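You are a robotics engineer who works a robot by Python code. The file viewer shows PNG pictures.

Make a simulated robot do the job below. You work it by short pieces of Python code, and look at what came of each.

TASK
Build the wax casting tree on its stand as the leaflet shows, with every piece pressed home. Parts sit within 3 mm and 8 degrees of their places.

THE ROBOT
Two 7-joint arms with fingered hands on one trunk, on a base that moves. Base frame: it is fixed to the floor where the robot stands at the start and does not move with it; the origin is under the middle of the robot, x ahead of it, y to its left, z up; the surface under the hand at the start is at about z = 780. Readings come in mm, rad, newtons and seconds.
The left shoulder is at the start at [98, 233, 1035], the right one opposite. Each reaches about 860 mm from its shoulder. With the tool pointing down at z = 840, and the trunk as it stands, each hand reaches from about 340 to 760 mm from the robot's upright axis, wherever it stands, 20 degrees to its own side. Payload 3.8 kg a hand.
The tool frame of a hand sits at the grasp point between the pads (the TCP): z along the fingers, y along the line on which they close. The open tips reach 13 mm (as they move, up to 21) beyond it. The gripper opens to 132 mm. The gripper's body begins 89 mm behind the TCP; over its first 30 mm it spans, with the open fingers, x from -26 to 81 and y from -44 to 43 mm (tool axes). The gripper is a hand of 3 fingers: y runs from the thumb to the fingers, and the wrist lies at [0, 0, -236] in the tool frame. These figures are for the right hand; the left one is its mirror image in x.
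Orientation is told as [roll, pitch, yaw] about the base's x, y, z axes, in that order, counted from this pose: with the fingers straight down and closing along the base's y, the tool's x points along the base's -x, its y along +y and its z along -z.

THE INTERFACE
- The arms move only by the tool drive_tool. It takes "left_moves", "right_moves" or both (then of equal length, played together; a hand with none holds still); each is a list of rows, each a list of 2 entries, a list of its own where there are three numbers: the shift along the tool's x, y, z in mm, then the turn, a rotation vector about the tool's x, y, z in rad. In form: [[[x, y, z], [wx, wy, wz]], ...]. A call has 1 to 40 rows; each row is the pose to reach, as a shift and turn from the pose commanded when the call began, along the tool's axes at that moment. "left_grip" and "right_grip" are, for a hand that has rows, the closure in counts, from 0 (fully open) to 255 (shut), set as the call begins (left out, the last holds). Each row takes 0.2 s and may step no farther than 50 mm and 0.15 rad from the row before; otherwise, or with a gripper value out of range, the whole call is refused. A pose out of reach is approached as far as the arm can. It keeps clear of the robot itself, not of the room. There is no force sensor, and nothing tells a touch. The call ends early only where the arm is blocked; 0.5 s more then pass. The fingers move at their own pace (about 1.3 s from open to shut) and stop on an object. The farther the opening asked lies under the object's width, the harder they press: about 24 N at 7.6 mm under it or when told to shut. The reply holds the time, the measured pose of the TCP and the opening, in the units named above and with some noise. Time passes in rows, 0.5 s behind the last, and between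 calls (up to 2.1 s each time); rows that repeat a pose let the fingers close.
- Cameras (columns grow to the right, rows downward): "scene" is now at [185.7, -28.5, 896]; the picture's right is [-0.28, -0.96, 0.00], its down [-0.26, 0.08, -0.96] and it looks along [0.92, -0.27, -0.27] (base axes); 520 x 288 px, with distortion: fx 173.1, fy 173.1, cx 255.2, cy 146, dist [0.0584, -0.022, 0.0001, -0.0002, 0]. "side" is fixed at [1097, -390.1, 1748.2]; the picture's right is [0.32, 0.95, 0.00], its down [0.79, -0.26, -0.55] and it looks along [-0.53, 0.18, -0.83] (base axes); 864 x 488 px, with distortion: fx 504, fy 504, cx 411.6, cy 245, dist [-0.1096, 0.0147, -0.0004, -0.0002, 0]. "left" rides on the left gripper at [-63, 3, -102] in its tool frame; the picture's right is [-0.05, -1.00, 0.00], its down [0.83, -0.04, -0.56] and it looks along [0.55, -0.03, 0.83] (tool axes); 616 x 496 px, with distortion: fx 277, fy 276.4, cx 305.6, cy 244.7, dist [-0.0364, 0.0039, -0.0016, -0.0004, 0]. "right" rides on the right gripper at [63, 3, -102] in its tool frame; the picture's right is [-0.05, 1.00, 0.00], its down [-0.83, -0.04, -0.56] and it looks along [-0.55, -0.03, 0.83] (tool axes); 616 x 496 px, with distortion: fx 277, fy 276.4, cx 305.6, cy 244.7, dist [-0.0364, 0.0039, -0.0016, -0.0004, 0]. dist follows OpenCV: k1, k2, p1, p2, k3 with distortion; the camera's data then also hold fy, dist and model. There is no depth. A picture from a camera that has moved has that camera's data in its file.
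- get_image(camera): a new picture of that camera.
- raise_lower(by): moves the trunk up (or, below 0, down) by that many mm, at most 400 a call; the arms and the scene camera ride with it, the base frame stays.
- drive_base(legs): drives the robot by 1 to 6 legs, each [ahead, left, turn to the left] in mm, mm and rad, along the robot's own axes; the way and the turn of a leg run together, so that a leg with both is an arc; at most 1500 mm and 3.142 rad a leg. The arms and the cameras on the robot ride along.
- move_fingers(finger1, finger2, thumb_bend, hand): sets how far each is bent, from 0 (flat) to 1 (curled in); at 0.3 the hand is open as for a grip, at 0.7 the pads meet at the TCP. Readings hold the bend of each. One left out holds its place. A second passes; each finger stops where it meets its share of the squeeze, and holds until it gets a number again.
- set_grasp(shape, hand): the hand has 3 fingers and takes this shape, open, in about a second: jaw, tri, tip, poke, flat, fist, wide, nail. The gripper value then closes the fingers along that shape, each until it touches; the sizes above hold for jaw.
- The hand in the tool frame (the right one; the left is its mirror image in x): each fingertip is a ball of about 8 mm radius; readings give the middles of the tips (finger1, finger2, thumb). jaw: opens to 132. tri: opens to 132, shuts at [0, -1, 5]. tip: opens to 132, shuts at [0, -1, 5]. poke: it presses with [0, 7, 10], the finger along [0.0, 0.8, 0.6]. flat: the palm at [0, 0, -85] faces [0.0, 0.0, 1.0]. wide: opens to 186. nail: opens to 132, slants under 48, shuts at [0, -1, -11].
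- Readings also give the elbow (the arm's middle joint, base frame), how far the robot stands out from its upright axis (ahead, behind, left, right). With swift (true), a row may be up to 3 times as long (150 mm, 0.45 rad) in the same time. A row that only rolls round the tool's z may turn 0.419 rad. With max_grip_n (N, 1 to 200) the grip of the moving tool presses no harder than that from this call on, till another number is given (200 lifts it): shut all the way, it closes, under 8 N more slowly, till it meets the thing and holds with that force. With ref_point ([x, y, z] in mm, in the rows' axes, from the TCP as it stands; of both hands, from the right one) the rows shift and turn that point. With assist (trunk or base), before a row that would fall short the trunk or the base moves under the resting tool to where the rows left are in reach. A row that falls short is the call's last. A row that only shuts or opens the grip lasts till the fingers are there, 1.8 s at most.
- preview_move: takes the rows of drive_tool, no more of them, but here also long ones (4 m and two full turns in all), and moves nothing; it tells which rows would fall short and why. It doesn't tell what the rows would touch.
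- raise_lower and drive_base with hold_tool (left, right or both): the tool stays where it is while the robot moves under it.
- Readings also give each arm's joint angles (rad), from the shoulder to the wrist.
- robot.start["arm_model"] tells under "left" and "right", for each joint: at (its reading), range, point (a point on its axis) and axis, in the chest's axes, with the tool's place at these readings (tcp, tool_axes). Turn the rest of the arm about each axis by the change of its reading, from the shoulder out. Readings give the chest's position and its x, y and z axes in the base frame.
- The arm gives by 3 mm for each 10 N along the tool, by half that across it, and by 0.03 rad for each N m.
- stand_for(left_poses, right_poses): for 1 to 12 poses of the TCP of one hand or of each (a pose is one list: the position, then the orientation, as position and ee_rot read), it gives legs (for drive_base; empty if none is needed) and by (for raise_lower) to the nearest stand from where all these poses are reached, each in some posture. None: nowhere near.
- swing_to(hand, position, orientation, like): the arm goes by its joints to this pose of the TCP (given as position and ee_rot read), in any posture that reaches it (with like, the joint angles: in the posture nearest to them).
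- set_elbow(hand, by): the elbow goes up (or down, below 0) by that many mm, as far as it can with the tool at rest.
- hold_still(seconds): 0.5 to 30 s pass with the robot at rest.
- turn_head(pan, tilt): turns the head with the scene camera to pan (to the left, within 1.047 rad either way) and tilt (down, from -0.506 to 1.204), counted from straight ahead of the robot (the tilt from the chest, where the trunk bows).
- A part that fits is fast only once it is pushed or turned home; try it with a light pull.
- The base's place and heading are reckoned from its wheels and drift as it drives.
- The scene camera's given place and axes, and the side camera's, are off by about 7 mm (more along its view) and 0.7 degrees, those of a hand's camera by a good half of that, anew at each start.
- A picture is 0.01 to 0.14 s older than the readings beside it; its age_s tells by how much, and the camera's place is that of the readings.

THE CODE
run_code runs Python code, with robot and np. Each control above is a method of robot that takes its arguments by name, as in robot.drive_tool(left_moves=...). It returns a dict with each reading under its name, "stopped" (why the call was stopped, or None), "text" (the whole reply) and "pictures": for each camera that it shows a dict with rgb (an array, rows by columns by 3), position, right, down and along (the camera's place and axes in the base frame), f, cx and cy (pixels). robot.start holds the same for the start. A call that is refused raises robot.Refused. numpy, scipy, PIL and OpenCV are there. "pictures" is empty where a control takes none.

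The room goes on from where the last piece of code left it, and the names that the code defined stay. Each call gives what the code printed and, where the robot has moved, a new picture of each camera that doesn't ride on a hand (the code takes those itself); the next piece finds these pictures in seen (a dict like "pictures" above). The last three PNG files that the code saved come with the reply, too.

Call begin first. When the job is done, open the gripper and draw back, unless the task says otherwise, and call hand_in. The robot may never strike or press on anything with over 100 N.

Request:
begin()

```text
The code runs in /workdir/runs/start0.
time_s: 0.0
left_position: [531.3, 132.1, 1034.1]
left_ee_rot: [0.0, 0.002, 0.001]
left_opening: 132.0
left_shape: jaw
left_bend: [0.3, 0.3, 0.3]
left_fingertips: [[-11.6, 74.2, 5.6], [11.0, 74.1, 4.5], [0.0, -74.5, 3.7]]
left_joint angles: [2.297, 0.981, -1.047, 1.445, -1.312, 2.011, -0.494]
left_elbow: [382.4, 352.0, 1137.8]
right_position: [365.5, -243.7, 1006.8]
right_ee_rot: [0.0, 0.0, -0.001]
right_opening: 132.1
right_shape: jaw
right_bend: [0.3, 0.3, 0.3]
right_fingertips: [[11.5, 74.3, 5.0], [-12.1, 74.8, 5.2], [0.0, -75.6, 3.2]]
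right_joint angles: [1.948, 1.492, -0.611, 2.171, 2.15, -2.011, -0.241]
right_elbow: [279.5, -495.5, 1101.9]
trunk travel left (down, up): [-325.0, 157.0]
robot x, y, heading: [1.4, -1.9, -0.001]
stands out: [619.0, 283.0, 427.0, 565.0]
chest position: [50.0, 0.4, 1025.2]
chest axes: [[0.8578, 0.0, -0.514], [0.0, 1.0, 0.0], [0.514, 0.0, 0.8578]]
head pan, tilt: [-0.286, 0.276]
at 0 s; pictures: scene, side
```

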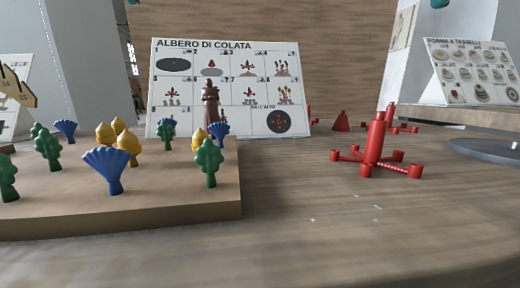

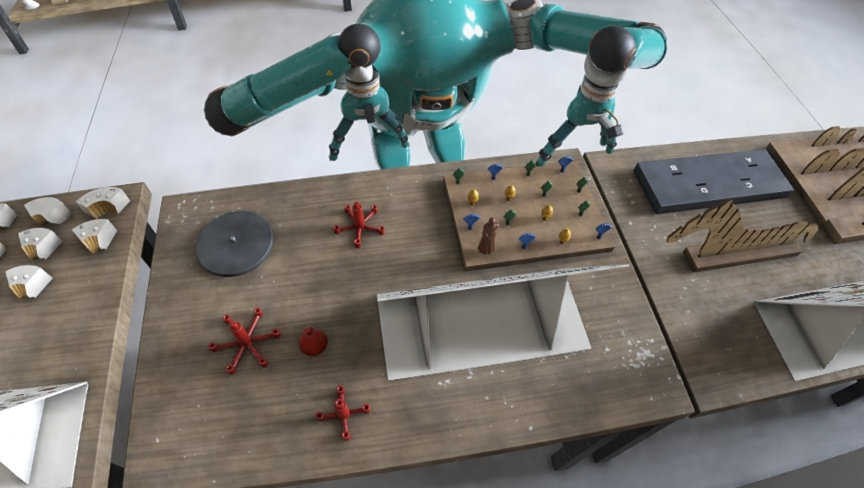

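```python
from PIL import Image
import cv2, json
print(robot.start.keys())
print(robot.start['arm_model'])
def save(p,name,scale=1,crop=None):
    im=Image.fromarray(p['rgb'] if isinstance(p,dict) else p)
    if crop: im=im.crop(crop)
    if scale!=1: im=im.resize((int(im.width*scale),int(im.height*scale)),Image.LANCZOS)
    im.save(name)
L=robot.get_image(camera='left'); R=robot.get_image(camera='right')
print(L.keys()); print(L['text'])
print({k:(v if k!='rgb' else v.shape) for k,v in L['pictures']['left'].items()})
save(L['pictures']['left'],'l.png',1.5); save(R['pictures']['right'],'r.png',1.5)
save(robot.start['pictures']['scene'],'s.png',5,(130,25,330,150))
```

```text
dict_keys(['stopped', 'text', 'time_s', 'left_position', 'left_ee_rot', 'left_opening', 'left_shape', 'left_bend', 'left_fingertips', 'left_joint angles', 'left_elbow', 'right_position', 'right_ee_rot', 'right_opening', 'right_shape', 'right_bend', 'right_fingertips', 'right_joint angles', 'right_elbow', 'trunk travel left (down, up)', 'robot x, y, heading', 'stands out', 'chest position', 'chest axes', 'head pan, tilt', 'pictures', 'arm_model'])
{'left': {'at': [2.29633, 0.98175, -1.0479, 1.44531, -1.31179, 2.00992, -0.4934], 'range': [[-1.15192, 2.96706], [-0.40143, 2.56563], [-2.56563, 2.56563], [0.03491, 2.51327], [-2.86234, 2.86234], [-2.00713, 2.00713], [-3.00197, 3.00197]], 'point': [[20.0, 173.9, 0.0], [35.3, 232.9, 32.4], [91.5, 276.4, 98.0], [224.8, 352.4, 266.0], [255.8, 292.9, 339.8], [286.0, 131.6, 458.2], [314.3, 131.6, 411.1]], 'axis': [[0.0, -0.9553, -0.2955], [-0.6635, -0.2211, 0.7148], [-0.581, -0.4497, -0.6784], [0.8103, -0.2407, -0.5344], [-0.1492, 0.7971, -0.5852], [0.7554, 0.4738, 0.4527], [-0.5141, 0.0001, 0.8578]], 'slides': [False, False, False, False, False, False, False],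 'tcp': [407.5, 131.6, 255.5], 'tool_axes': [[-0.8578, -0.0001, -0.5141], [0.0, 1.0, -0.0001], [0.5141, -0.0001, -0.8578]]}, 'right': {'at': [1.94849, 1.49313, -0.61069, 2.17084, 2.15077, -2.0101, -0.24138], 'range': [[-1.15192, 2.96706], [-0.40143, 2.56563], [-2.56563, 2.56563], [0.03491, 2.51327], [-2.86234, 2.86234], [-2.00713, 2.00713], [-3.00197, 3.00197]], 'point': [[20.0, -173.9, 0.0], [39.0, -234.7, 26.7], [72.1, -316.7, 65.8], [155.2, -493.6, 182.3], [163.6, -422.5, 251.7], [156.7, -244.6, 347.9], [185.1, -244.6, 300.8]], 'axis': [[0.0, -0.9553, 0.2955], [0.3687, -0.2747, -0.888], [0.3428, -0.8478, 0.4046], [-0.9193, -0.2141, 0.3303], [-0.0339, 0.8792, 0.4753], [0.8318, -0.2388, 0.5011], [0.5159, -0.0006, -0.8567]], 'slides': [False, False, False, False, False, False, False], 'tcp': [278.6, -244.7, 145.4], 'tool_axes': [[-0.8567, -0.0003, -0.5159], [0.0, 1.0, -0.0007], [0.5159, -0.0006, -0.8567]]}}
dict_keys(['stopped', 'text', 'taken', 'pictures'])
taken
{'position': array([ 594.9,  136.4, 1137.3]), 'right': array([ 5.120e-02, -9.986e-01, -8.000e-04]), 'down': array([-0.8318, -0.0431,  0.5534]), 'along': array([-0.5526, -0.0277, -0.8329]), 'f': 277.0, 'cx': 305.6, 'cy': 244.7, 'fy': 276.4, 'dist': array([-0.0364,  0.0039, -0.0016, -0.0004,  0.    ]), 'model': 'radial', 'age_s': 0.042, 'rgb': (496, 616, 3)}
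at 0 s; pictures: l.png, r.png, s.png
```

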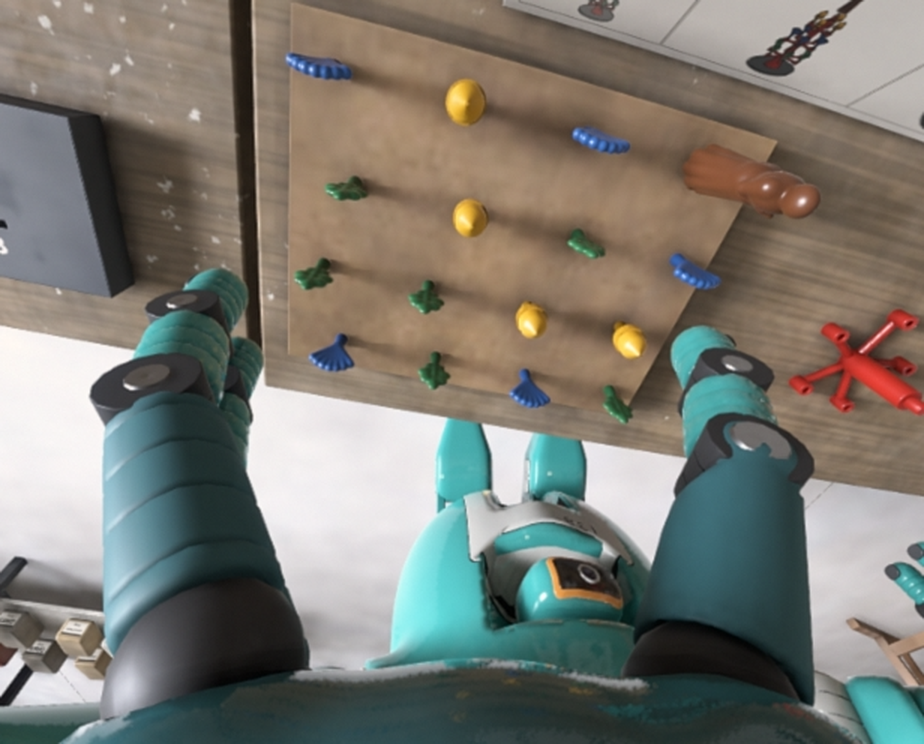

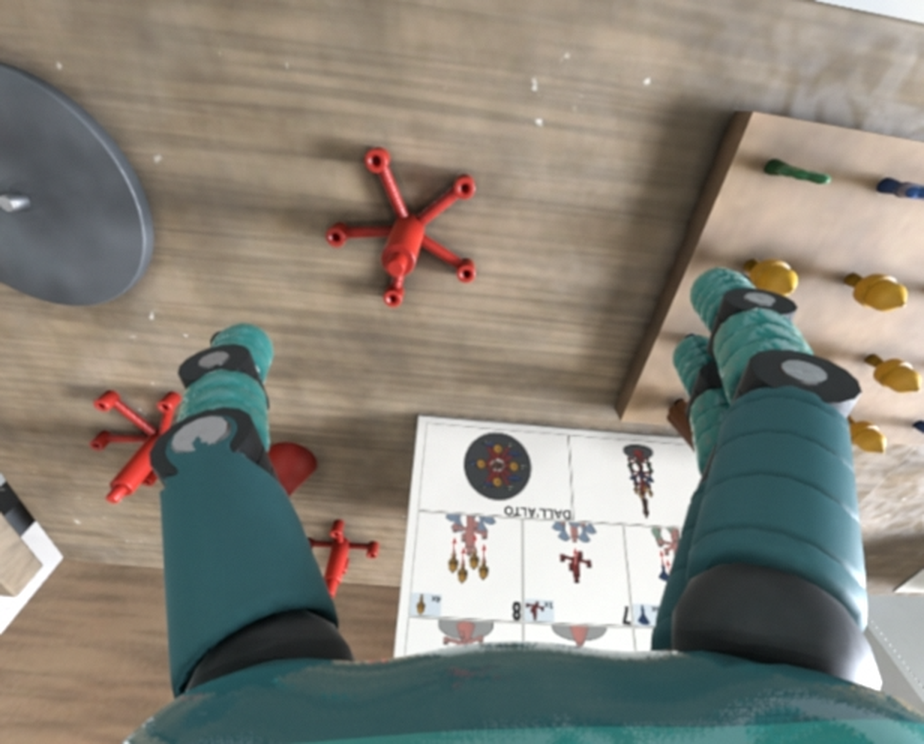

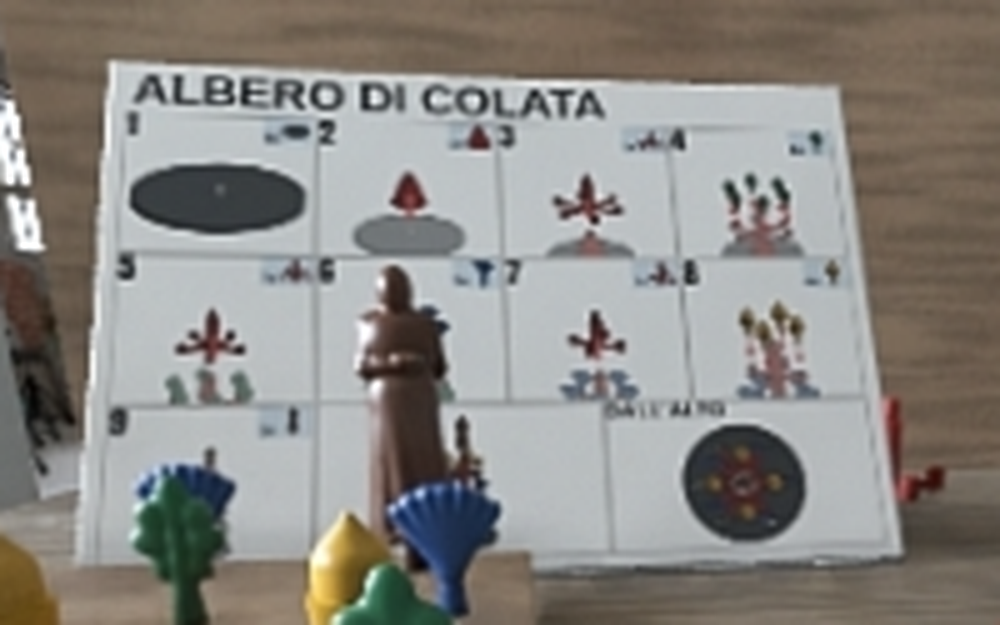

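```python
import time
from scipy.spatial.transform import Rotation as Rot
np.set_printoptions(precision=3,suppress=True,linewidth=150)
R0=np.diag([-1.,1,-1])
def rpy2R(r): return Rot.from_euler('xyz',r).as_matrix()@R0
def R2rpy(R): return Rot.from_matrix(R@R0.T).as_euler('xyz')
def K(p): return np.array([[p['f'],0,p['cx']],[0,p.get('fy',p['f']),p['cy']],[0,0,1.]])
def camR(p):
    M=np.array([p['right'],p['down'],p['along']],float).T
    u,s,vt=np.linalg.svd(M); return u@vt
def ray(p,uv):
    n=cv2.undistortPointsIter(np.array([[uv]],float),K(p),np.array(p.get('dist',np.zeros(5)),float),None,None,(3,50,1e-9))[0,0]
    d=camR(p)@np.array([n[0],n[1],1.]); return np.array(p['position'],float),d/np.linalg.norm(d)
def onz(p,uv,z):
    o,d=ray(p,uv); return o+d*(z-o[2])/d[2]
def proj(p,X):
    X=np.atleast_2d(np.array(X,float)); Xc=(X-np.array(p['position']))@camR(p)
    uv,_=cv2.projectPoints(Xc,np.zeros(3),np.zeros(3),K(p),np.array(p.get('dist',np.zeros(5)),float)); return uv[:,0].squeeze()
def tri(obs):
    A=np.zeros((3,3));b=np.zeros(3);rs=[]
    for p,uv in obs:
        o,d=ray(p,uv);M=np.eye(3)-np.outer(d,d);A+=M;b+=M@o;rs.append((o,M))
    X=np.linalg.solve(A,b); return X,np.array([np.linalg.norm(M@(X-o)) for o,M in rs])
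S0=robot.start['pictures']['scene'];D0=robot.start['pictures']['side'];L0=L['pictures']['left'];Rr0=R['pictures']['right']
for n,uv in dict(stand=(233,240),s5=(359,230),s6=(244,343),cone=(313,343),s4=(343,414),leafR=(378,300),leafL=(600,270),tab1=(163,196),tab2=(585,153),tab3=(693,415)).items(): print(n,onz(D0,uv,780))
print('leaf low right',tri([(S0,(310.5,136)),(Rr0,(417/1.5,417/1.5))]))
print(onz(Rr0,(417/1.5,417/1.5),780), onz(L0,(503/1.5,5/1.5),780))
print('s5 tip',tri([(S0,(380.5,111)),(Rr0,(397/1.5,270/1.5)),(D0,(358.5,203))]))
save(D0,'d.png',2.5,(150,130,680,470))
```

```text
stand [ 339.181 -580.133  780.   ]
s5 [ 406.366 -289.786  780.   ]
s6 [ 607.276 -592.645  780.   ]
cone [ 651.428 -455.041  780.   ]
s4 [ 812.089 -432.873  780.   ]
leafR [ 598.024 -299.514  780.   ]
leafL [686.263 198.078 780.   ]
tab1 [ 143.65  -737.721  780.   ]
tab2 [352.737 348.553 780.   ]
tab3 [1041.477  210.952  780.   ]
leaf low right (array([ 569.754, -294.046,  796.789]), array([2.524, 2.524]))
[ 581.801 -298.651  780.   ] [647.723 109.656 780.   ]
s5 tip (array([ 392.542, -282.316,  870.213]), array([4.677, 2.956, 5.581]))
at 0 s; pictures: d.png
```

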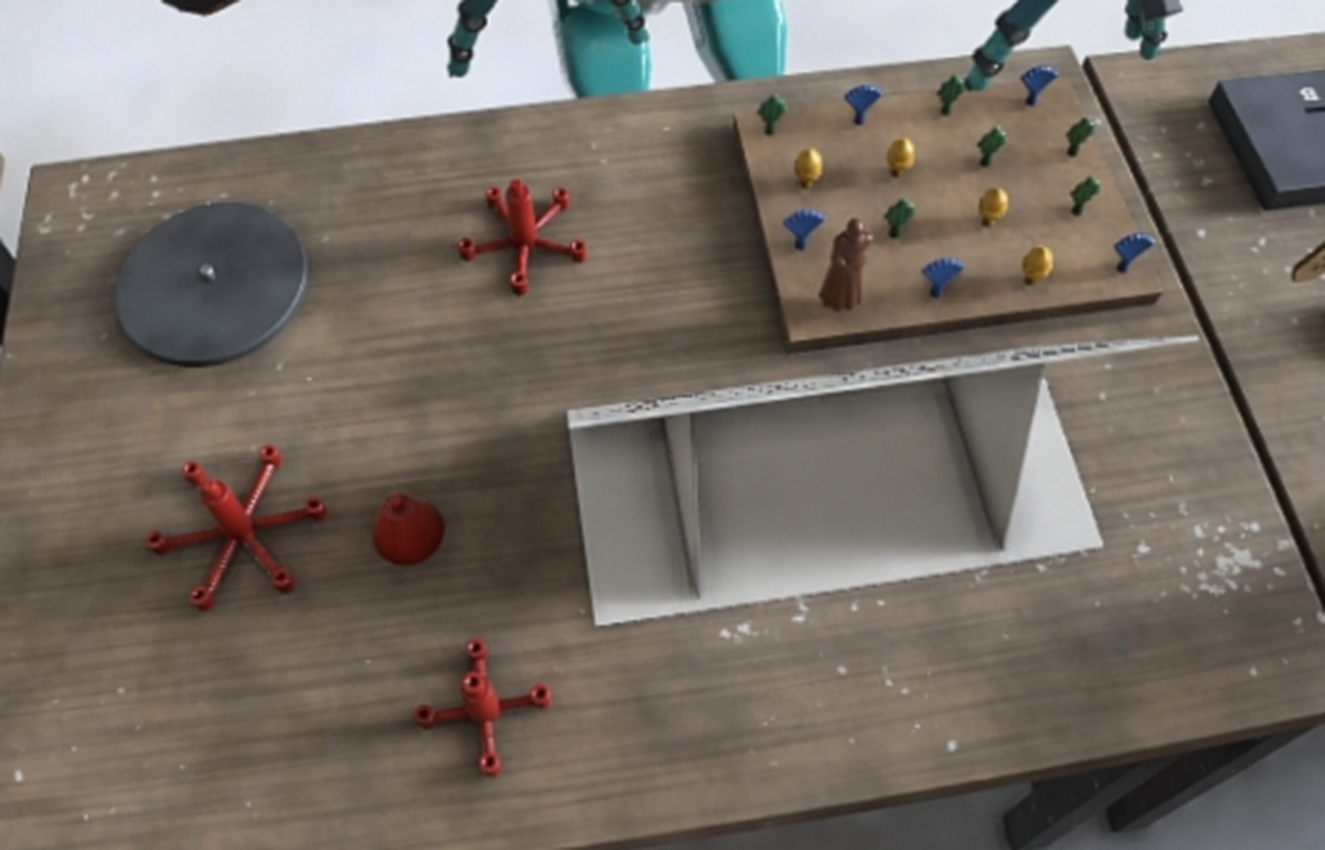

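```python
print('TL',tri([(S0,(152,37.5)),(D0,(629,266))]))
print('TR',tri([(S0,(297.5,42.3)),(D0,(378,295))]))
print('fig head',tri([(S0,(208.7,78)),(D0,(492,218)),(L0,(800/1.5,200/1.5))]))
ST={}
def upd(r):
    for k,v in r.items():
        if k not in('pictures','text'): ST[k]=v
    if r.get('stopped'): print('STOPPED:',r['stopped'])
    return r
upd(robot.start)
def pose(h): return np.array(ST[h+'_position'],float),rpy2R(ST[h+'_ee_rot'])
def mkrows(p0,Ra,way,step=30,astep=0.12,minrows=1):
    rows=[];pp,Rp=p0,Ra
    for p1,R1 in way:
        p1=np.array(p1,float)
        rv=Rot.from_matrix(Rp.T@R1).as_rotvec()
        n=max(minrows,int(np.ceil(max(np.linalg.norm(p1-pp)/step,np.linalg.norm(rv)/astep))))
        for i in range(1,n+1):
            p=pp+(p1-pp)*i/n;Ri=Rp@Rot.from_rotvec(rv*i/n).as_matrix()
            rows.append([(Ra.T@(p-p0)).tolist(),Rot.from_matrix(Ra.T@Ri).as_rotvec().tolist()])
        pp,Rp=p1,R1
    return rows
def prev(h,way,**k):
    p0,Ra=pose(h);rows=mkrows(p0,Ra,way,step=45,astep=.14)
    r=robot.preview_move(**{h+'_moves':rows[:40]});print(r['text']);return r
def show(h):
    print(h,np.array(ST[h+'_position']),np.array(ST[h+'_ee_rot']),'open',ST[h+'_opening'],'q',np.array(ST[h+'_joint angles']),'elb',ST[h+'_elbow'])
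def move(h,p,R=None,step=35,astep=0.12,grip=None,quiet=False,**kw):
    for it in range(4):
        p0,Ra=pose(h)
        if R is None:R=Ra
        rows=mkrows(p0,Ra,[(p,R)],step,astep)
        a={h+'_moves':rows[:40]};a.update(kw)
        if grip is not None:a[h+'_grip']=grip
        r=upd(robot.drive_tool(**a))
        if len(rows)<=40 or r['stopped']:break
    if not quiet:show(h)
    return r
def pic(c): return robot.get_image(camera=c)['pictures'][c]
CAMP={'right':np.array([63,3,-102.]),'left':np.array([-63,3,-102.])}
CAMR={'right':np.array([[-0.05,1,0],[-0.83,-0.04,-0.56],[-0.55,-0.03,0.83]]).T,'left':np.array([[-0.05,-1,0],[0.83,-0.04,-0.56],[0.55,-0.03,0.83]]).T}
for h,P in (('right',Rr0),('left',L0)):
    p,Rt=pose(h); print(Rt.T@(P['position']-p),'\n',Rt.T@camR(P))
print(robot.start['text'])
```

```text
TL (array([ 808.741,   87.717, 1050.994]), array([3.035, 3.035]))
TR (array([ 730.851, -323.168, 1054.592]), array([0.528, 0.528]))
fig head (array([563.786, -39.948, 926.404]), array([6.494, 3.297, 5.541]))
[  63.903    2.836 -101.4  ] 
 [[-0.051 -0.829 -0.557]
 [ 0.999 -0.042 -0.029]
 [ 0.001 -0.557  0.83 ]]
[ -63.398    4.236 -103.327] 
 [[-0.05   0.833  0.551]
 [-0.999 -0.042 -0.027]
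 [ 0.001 -0.552  0.834]]
time_s: 0.0
left_position: [531.3, 132.1, 1034.1]
left_ee_rot: [0.0, 0.002, 0.001]
left_opening: 132.0
left_shape: jaw
left_bend: [0.3, 0.3, 0.3]
left_fingertips: [[-11.6, 74.2, 5.6], [11.0, 74.1, 4.5], [0.0, -74.5, 3.7]]
left_joint angles: [2.297, 0.981, -1.047, 1.445, -1.312, 2.011, -0.494]
left_elbow: [382.4, 352.0, 1137.8]
right_position: [365.5, -243.7, 1006.8]
right_ee_rot: [0.0, 0.0, -0.001]
right_opening: 132.1
right_shape: jaw
right_bend: [0.3, 0.3, 0.3]
right_fingertips: [[11.5, 74.3, 5.0], [-12.1, 74.8, 5.2], [0.0, -75.6, 3.2]]
right_joint angles: [1.948, 1.492, -0.611, 2.171, 2.15, -2.011, -0.241]
right_elbow: [279.5, -495.5, 1101.9]
trunk travel left (down, up): [-325.0, 157.0]
robot x, y, heading: [1.4, -1.9, -0.001]
stands out: [619.0, 283.0, 427.0, 565.0]
chest position: [50.0, 0.4, 1025.2]
chest axes: [[0.8578, 0.0, -0.514], [0.0, 1.0, 0.0], [0.514, 0.0, 0.8578]]
head pan, tilt: [-0.286, 0.276]
at 0 s; pictures: none, as the robot has not moved
```

```python
r=move('left',[480,330,1080])
def look(h,target,dist,Rt):
    d=Rt@CAMR[h][:,2];d/=np.linalg.norm(d)
    return np.array(target)-d*dist-Rt@CAMP[h]
Rl=rpy2R([0,-0.43,-0.19])
print(Rl@CAMR['right'][:,2])
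p=look('right',[690,-115,935],270,Rl);print(p)
prev('right',[([450,-200,1040],Rl),(p,Rl)])
```

```text
left [ 479.9  330.6 1082.3] [-0.003 -0.001 -0.001] open 132.0 q [ 2.609  1.522 -1.457  1.548 -1.133  2.019 -0.897] elb [256.9, 474.7, 1179.3]
[ 0.825 -0.189 -0.525]
[ 563.799  -85.504 1010.891]
every row is in reach
right fingertips at the last pose, as now bent (base frame): [[568.0, -12.0, 1001.0], [589.0, -16.0, 1011.0], [550.0, -160.0, 1007.0]]
at 2 s; pictures: scene, side
```

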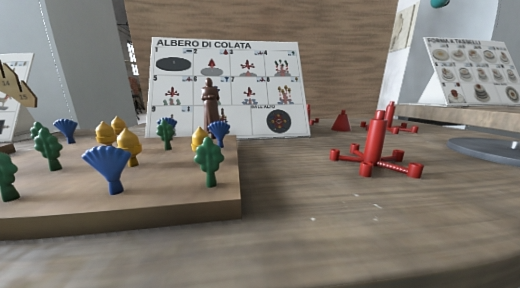

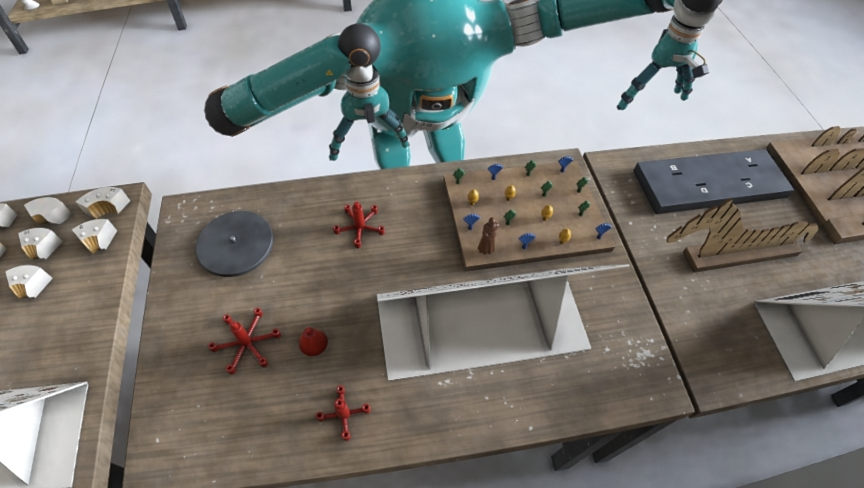

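```python
move('right',[450,-200,1040],Rl); move('right',p,Rl)
upd(robot.set_grasp(shape='wide',hand='right'))
A=pic('right'); save(A['rgb'][::-1,::-1],'a.png',2)
```

```text
right [ 449.2 -202.1 1038.3] [-0.002 -0.428 -0.187] open 132.1 q [ 2.351  1.403 -1.012  2.182  1.778 -1.859 -0.052] elb [295.3, -455.2, 1155.0]
right [ 564.1  -84.  1011.1] [-0.002 -0.428 -0.189] open 132.1 q [ 2.377  0.963 -1.232  1.726  1.532 -1.747 -0.11 ] elb [376.8, -341.7, 1154.2]
at 5 s; pictures: scene, side, a.png
```

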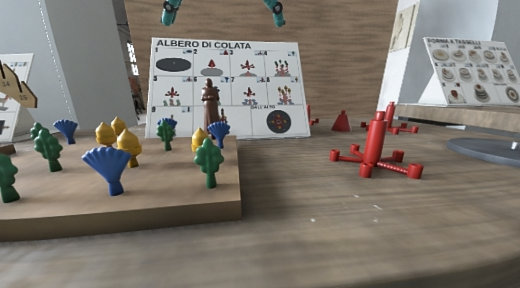

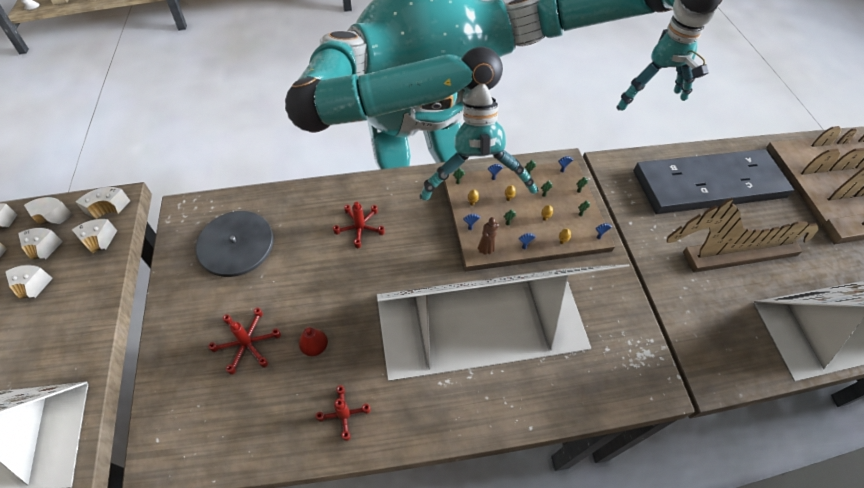

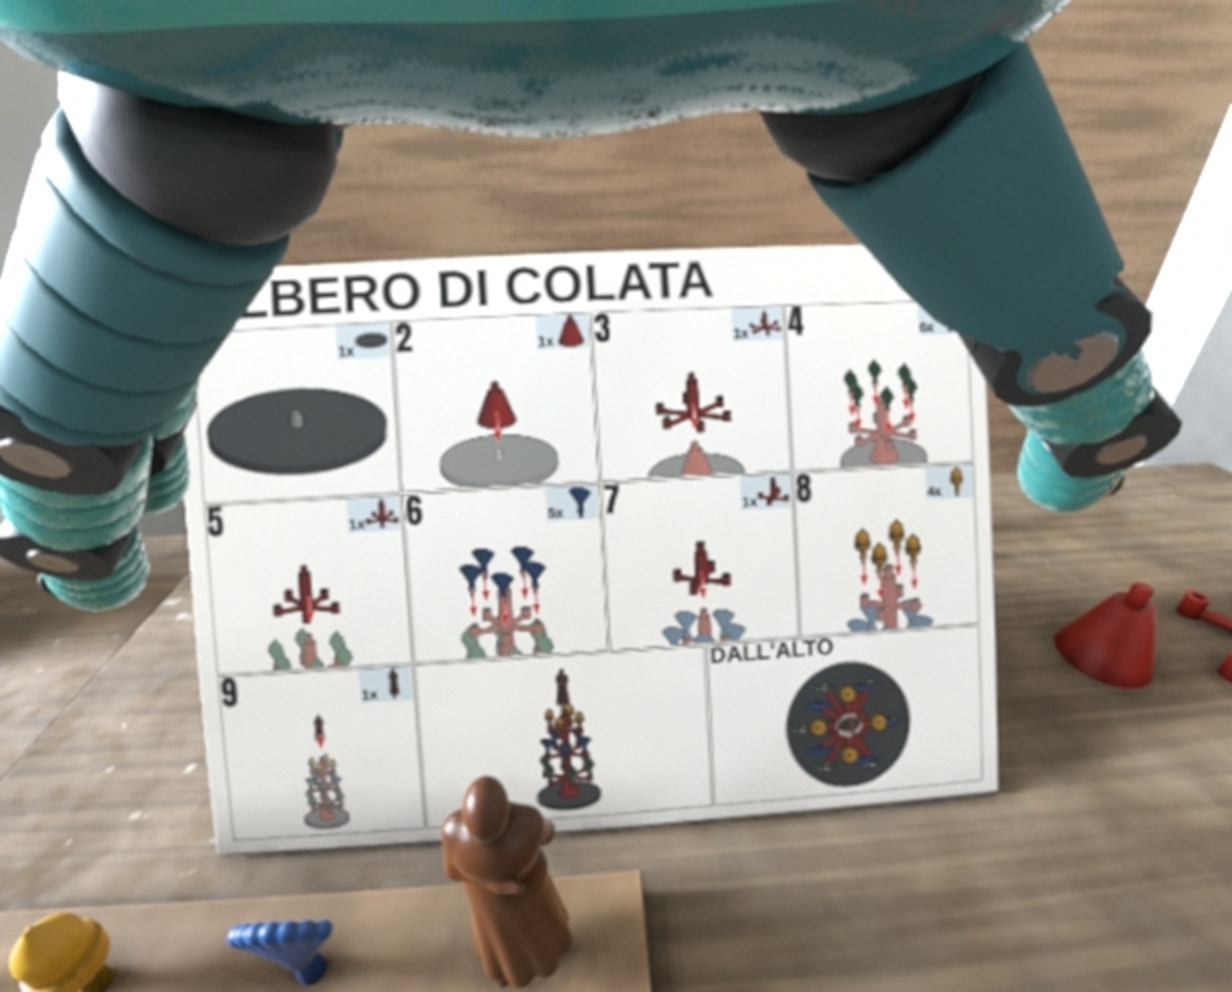

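```python
def fl(u,v,s=2): return (615-(u/s-0.25),495-(v/s-0.25))
print(ST['right_fingertips'],ST['right_bend'])
print('LR',tri([(A,fl(997,790)),(Rr0,(417/1.5,417/1.5)),(S0,(310.5,136))]))
print('disc',tri([(A,fl(848,723)),(Rr0,(497/1.5,465/1.5)),(S0,(279,121.5))]))
print('final base',tri([(A,fl(568,795)),(Rr0,(637/1.5,452/1.5)),(L0,(770/1.5,62/1.5))]))
print('8',tri([(A,fl(804,488)),(Rr0,(516/1.5,612/1.5))]))
print('fig head',tri([(A,fl(485,800)),(S0,(208.7,80)),(D0,(492,220)),(L0,(800/1.5,200/1.5))]))
r=upd(robot.move_fingers(finger1=0,finger2=0,thumb_bend=0,hand='right'));print(ST['right_fingertips'],ST['right_bend'])
```

```text
[[11.6, 100.0, -11.2], [-11.9, 100.1, -11.5], [0.3, -101.7, -16.7]] [0.04, 0.04, 0.0]
LR (array([ 575.379, -294.192,  792.808]), array([4.793, 4.288, 3.955]))
disc (array([ 609.594, -217.375,  830.111]), array([4.484, 4.607, 3.78 ]))
final base (array([627.207, -70.007, 800.002]), array([1.491, 1.491, 0.994]))
8 (array([ 681.543, -210.258,  931.085]), array([0.255, 0.255]))
fig head (array([563.298, -41.183, 921.908]), array([2.76 , 6.231, 5.518, 3.928]))
[[12.4, 102.8, -13.2], [-11.7, 103.1, -12.6], [0.0, -94.9, -8.8]] [0.0, 0.0, 0.01]
at 6 s; pictures: scene, side
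```

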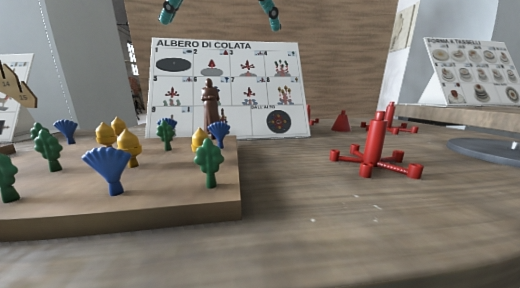

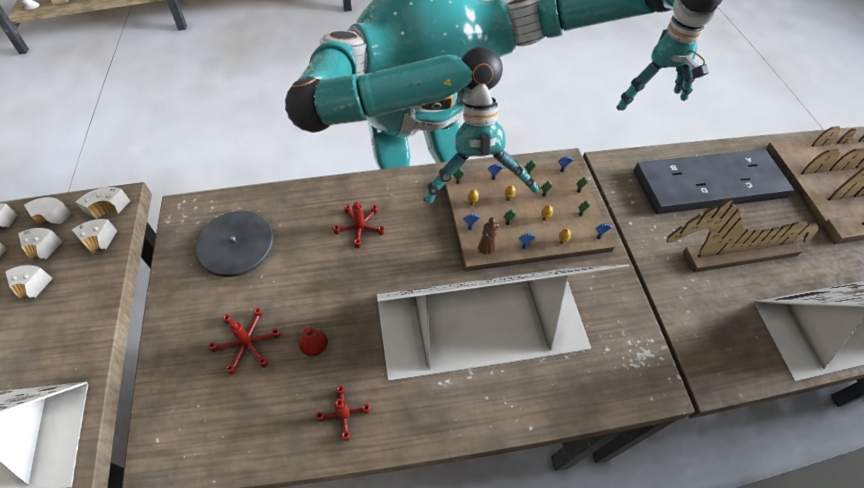

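```python
upd(robot.set_grasp(shape='wide',hand='right'))
p=look('right',[612,-228,838],158,Rl);print(p)
prev('right',[([560,-225,1000],Rl),(p,Rl)])
move('right',[560,-225,1000],Rl); move('right',p,Rl,step=25)
def multi(c,n=6):
    ps=[pic(c) for i in range(n)]
    q=dict(ps[0]);q['rgb']=np.mean([a['rgb'].astype(float) for a in ps],0).round().astype(np.uint8)
    for k in('position','right','down','along'):q[k]=np.mean([a[k] for a in ps],0)
    return q
B=multi('right'); save(B['rgb'][::-1,::-1],'a.png',2)
uv=proj(B,[610,-217,830]);c=(615-uv[0],495-uv[1]);save(B['rgb'][::-1,::-1],'b.png',7,(int(c[0]-75),int(c[1]-75),int(c[0]+75),int(c[1]+75)))
```

```text
[ 578.561 -219.779  854.845]
every row is in reach
right fingertips at the last pose, as now bent (base frame): [[583.0, -118.0, 861.0], [604.0, -123.0, 871.0], [554.0, -320.0, 870.0]]
right [ 561.2 -224.9 1000.3] [ 0.004 -0.431 -0.19 ] open 184.9 q [ 2.264  1.36  -1.187  1.899  1.555 -1.679 -0.337] elb [314.1, -454.4, 1134.9]
right [ 577.7 -221.4  855.3] [ 0.002 -0.431 -0.191] open 184.9 q [ 1.984  1.318 -1.309  1.99   1.286 -1.419 -0.211] elb [329.8, -458.0, 1077.7]
at 10 s; pictures: scene, side, a.png, b.png
```

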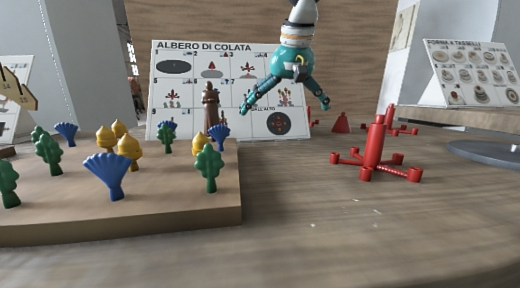

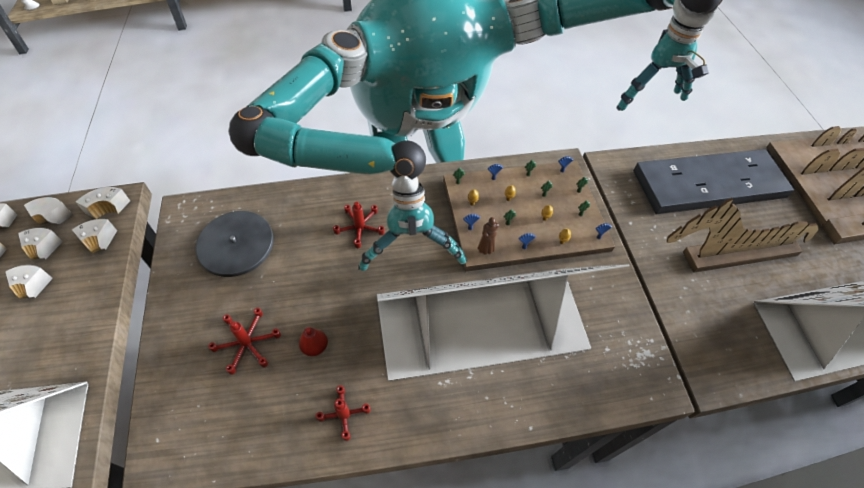

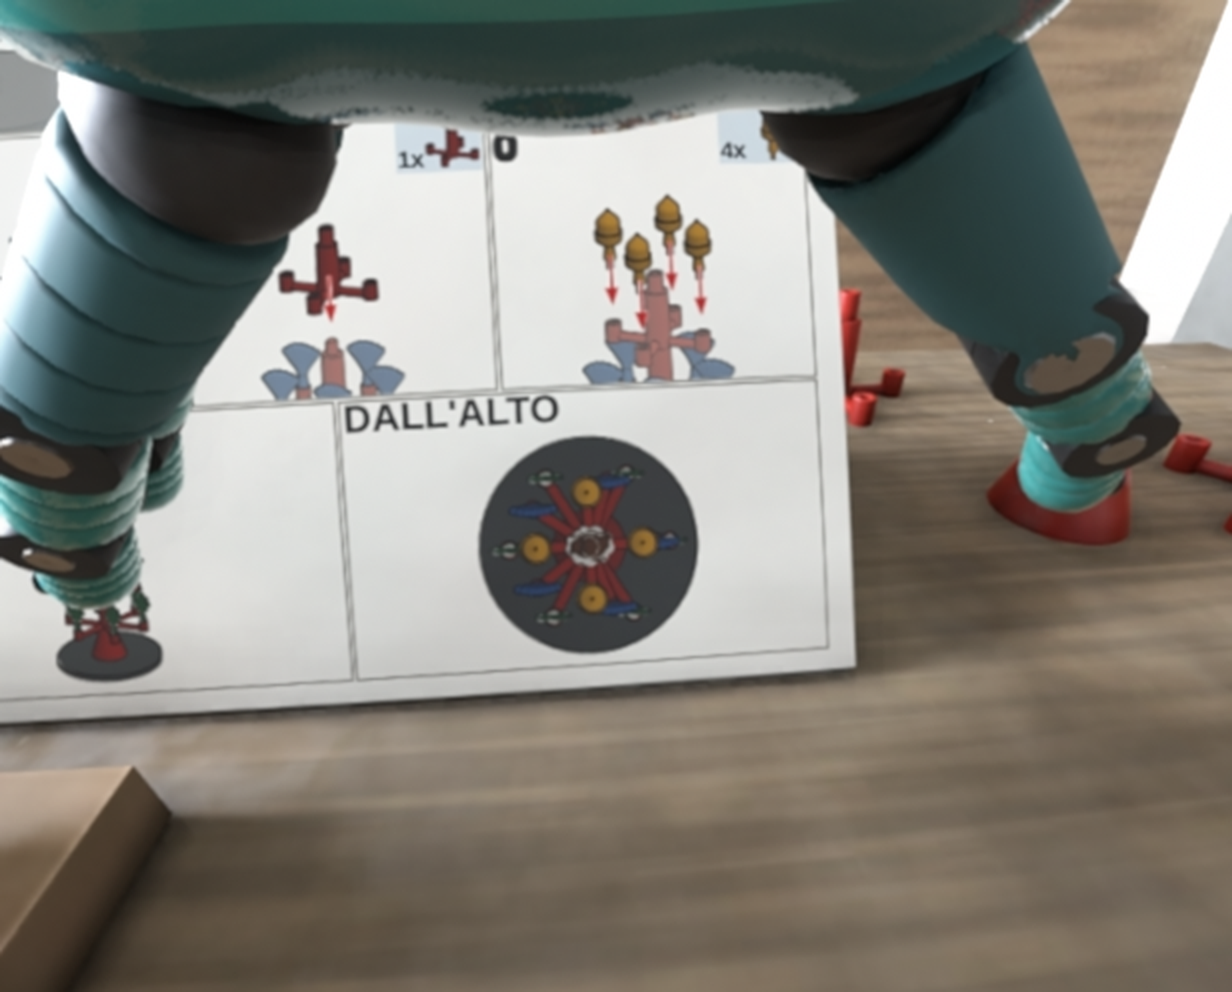

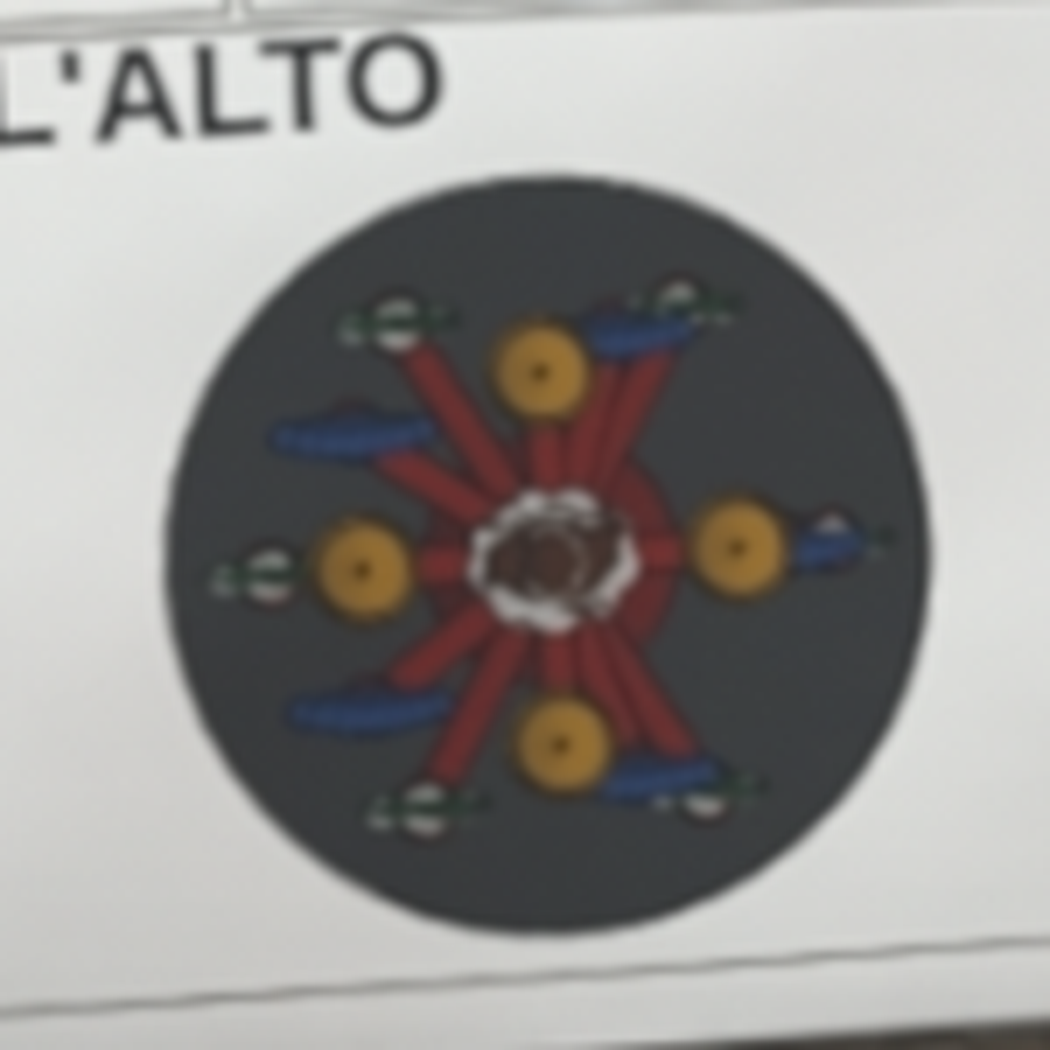

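```python
bu=np.array([0.187,0.982,0]);bv=np.array([0.505,-0.096,0.858]);bn=np.cross(bv,bu)
p0=p.copy()
move('right',p0+bv*60,Rl); 
C0=multi('right')
move('right',p0+bv*150,Rl); move('right',p0+bv*150+bu*70,Rl)
C1=multi('right'); save(C1['rgb'][::-1,::-1],'a.png',2); save(C0['rgb'][::-1,::-1],'b.png',2)
move('right',p0+bv*150+bu*230,Rl)
C2=multi('right'); save(C2['rgb'][::-1,::-1],'c.png',2)
```

```text
right [ 608.7 -224.6  907.3] [-0.007 -0.427 -0.185] open 184.9 q [ 2.063  1.281 -1.26   1.831  1.372 -1.492 -0.349] elb [334.8, -441.4, 1097.7]
right [ 652.5 -232.2  983.8] [ 0.002 -0.428 -0.198] open 184.9 q [ 2.178  1.197 -1.222  1.541  1.435 -1.585 -0.546] elb [348.8, -413.0, 1126.0]
right [ 669.  -167.5  983.4] [-0.003 -0.436 -0.189] open 184.9 q [ 2.211  1.016 -1.227  1.436  1.389 -1.607 -0.482] elb [379.2, -366.2, 1123.5]
right [696.1 -11.  982.2] [-0.002 -0.435 -0.187] open 184.9 q [ 2.356  0.543 -1.311  0.956  1.374 -1.585 -0.469] elb [405.1, -212.8, 1129.5]
at 14 s; pictures: scene, side, a.png, b.png, c.png
```

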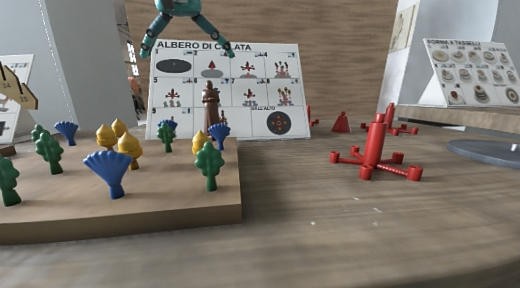

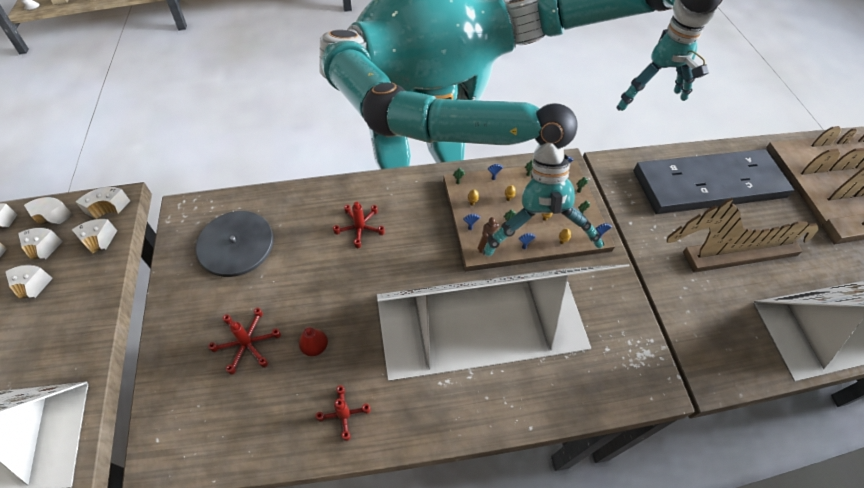

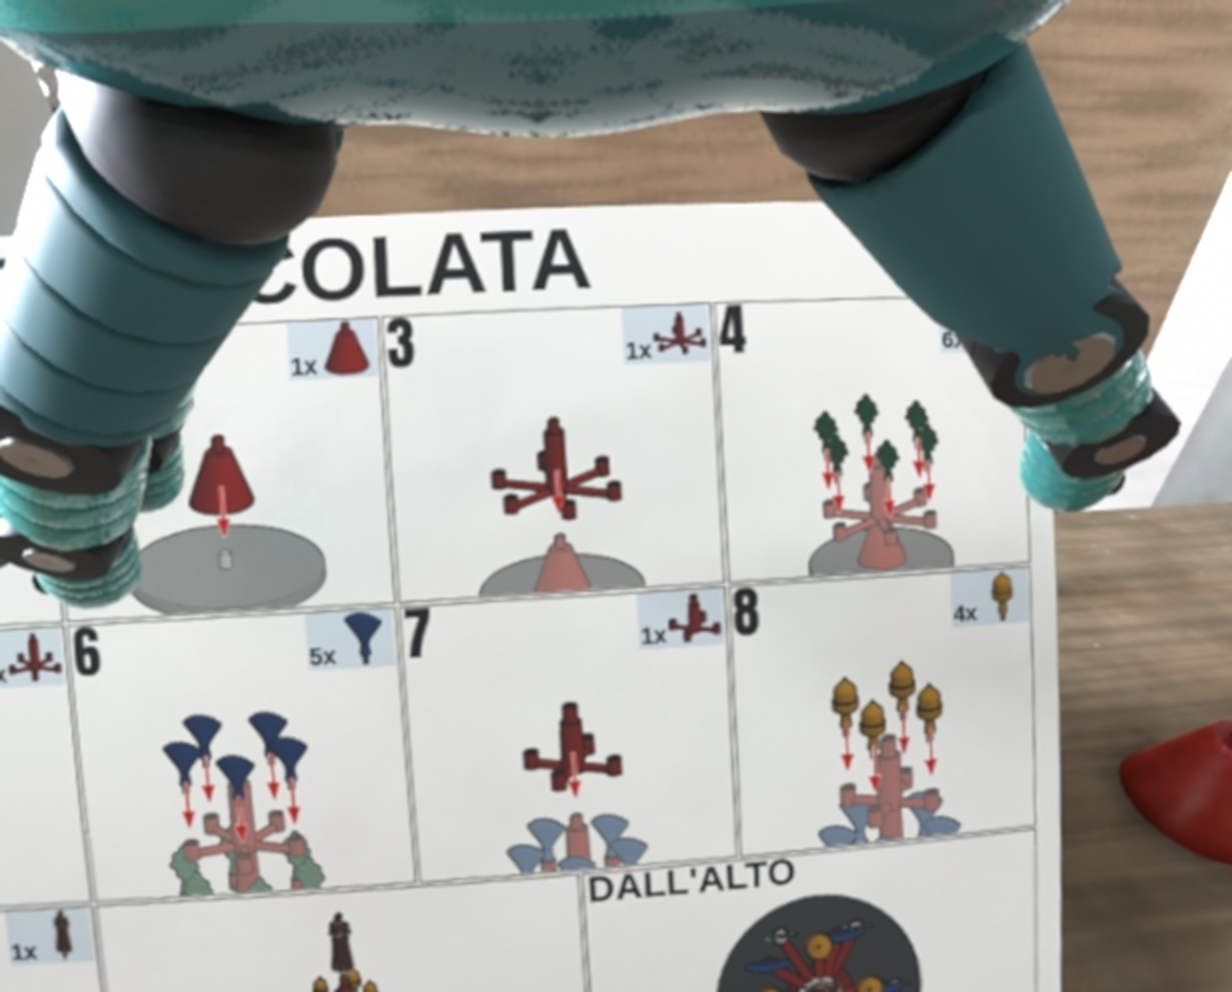

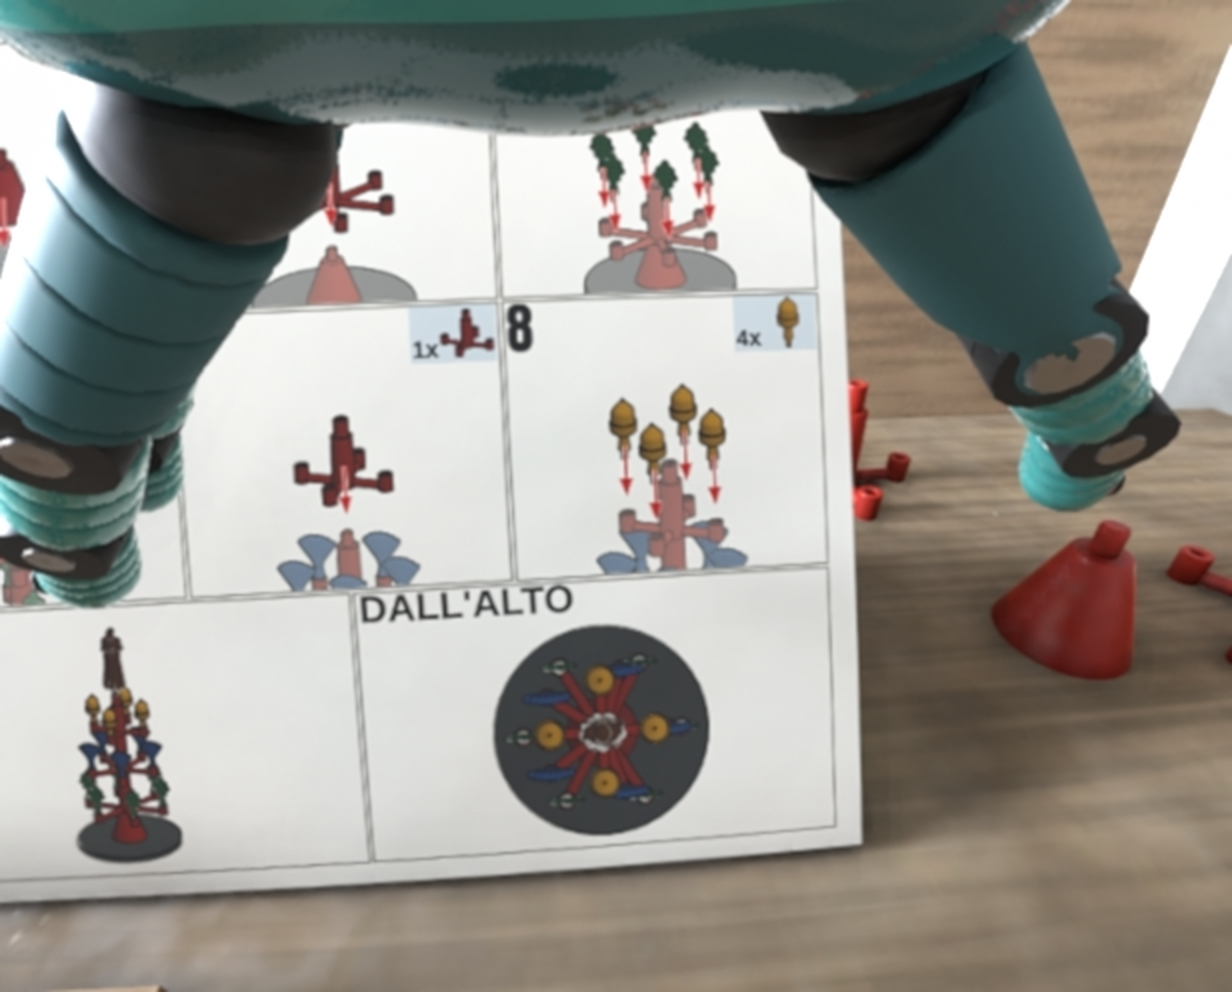

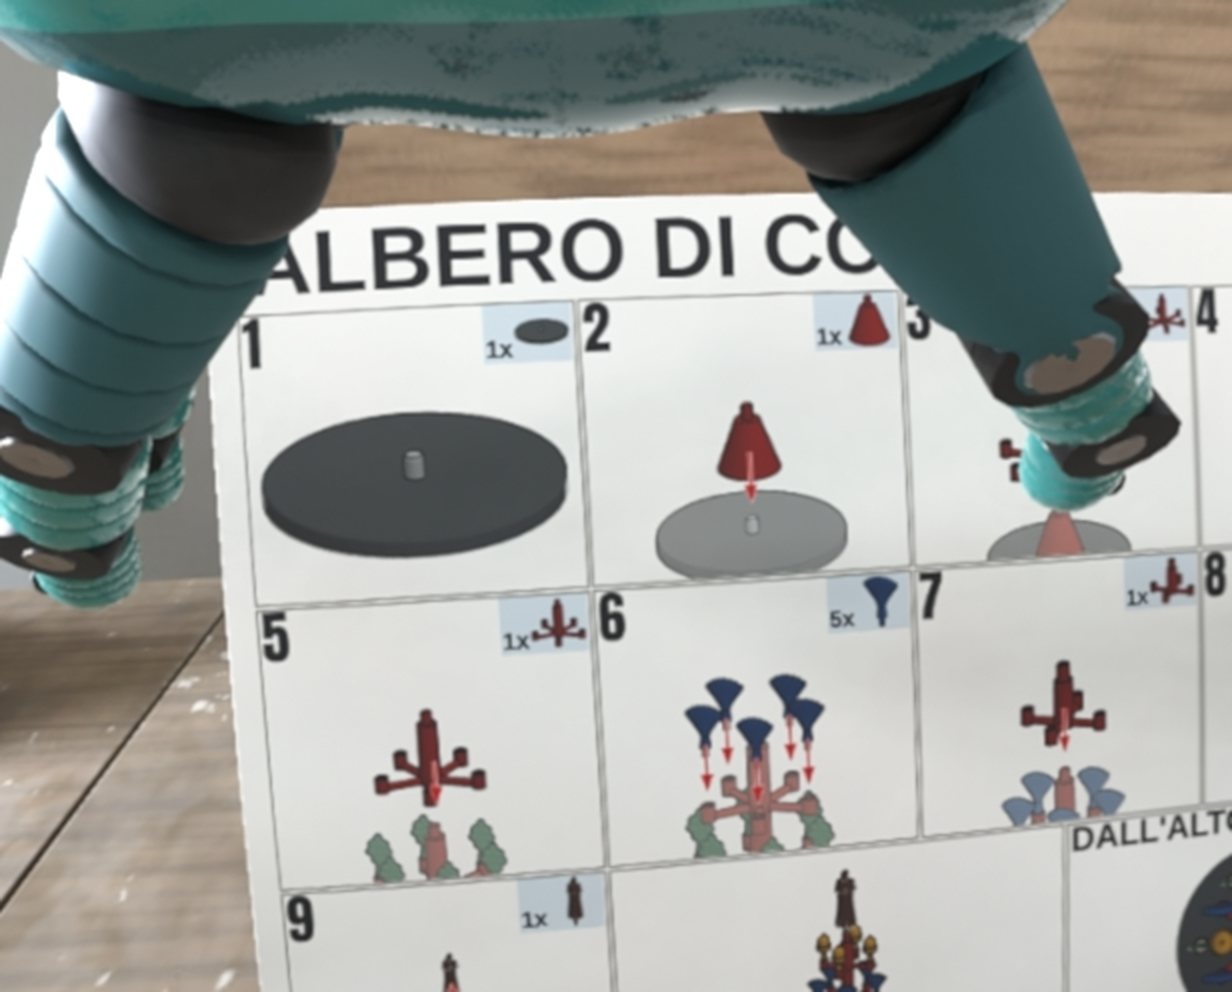

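```python
move('right',p0+bv*105+bu*230,Rl)
C3=multi('right'); f=C3['rgb'][::-1,::-1]; save(f,'a.png',4,(150,340,480,496))
f=C0['rgb'][::-1,::-1]; save(f,'b.png',8,(20,305,100,440))
f=C1['rgb'][::-1,::-1]; save(f,'c.png',4,(60,185,510,450))
move('right',[560,-150,1060],Rl)
```

```text
right [675.   -2.6 946.4] [ 0.    -0.431 -0.192] open 184.9 q [ 2.295  0.585 -1.311  1.14   1.349 -1.578 -0.335] elb [410.2, -230.1, 1112.0]
right [ 560.7 -150.  1059.1] [ 0.006 -0.427 -0.188] open 184.9 q [ 2.381  1.126 -1.154  1.733  1.585 -1.812 -0.257] elb [351.3, -386.8, 1168.0]
at 17 s; pictures: scene, side, a.png, b.png, c.png
```

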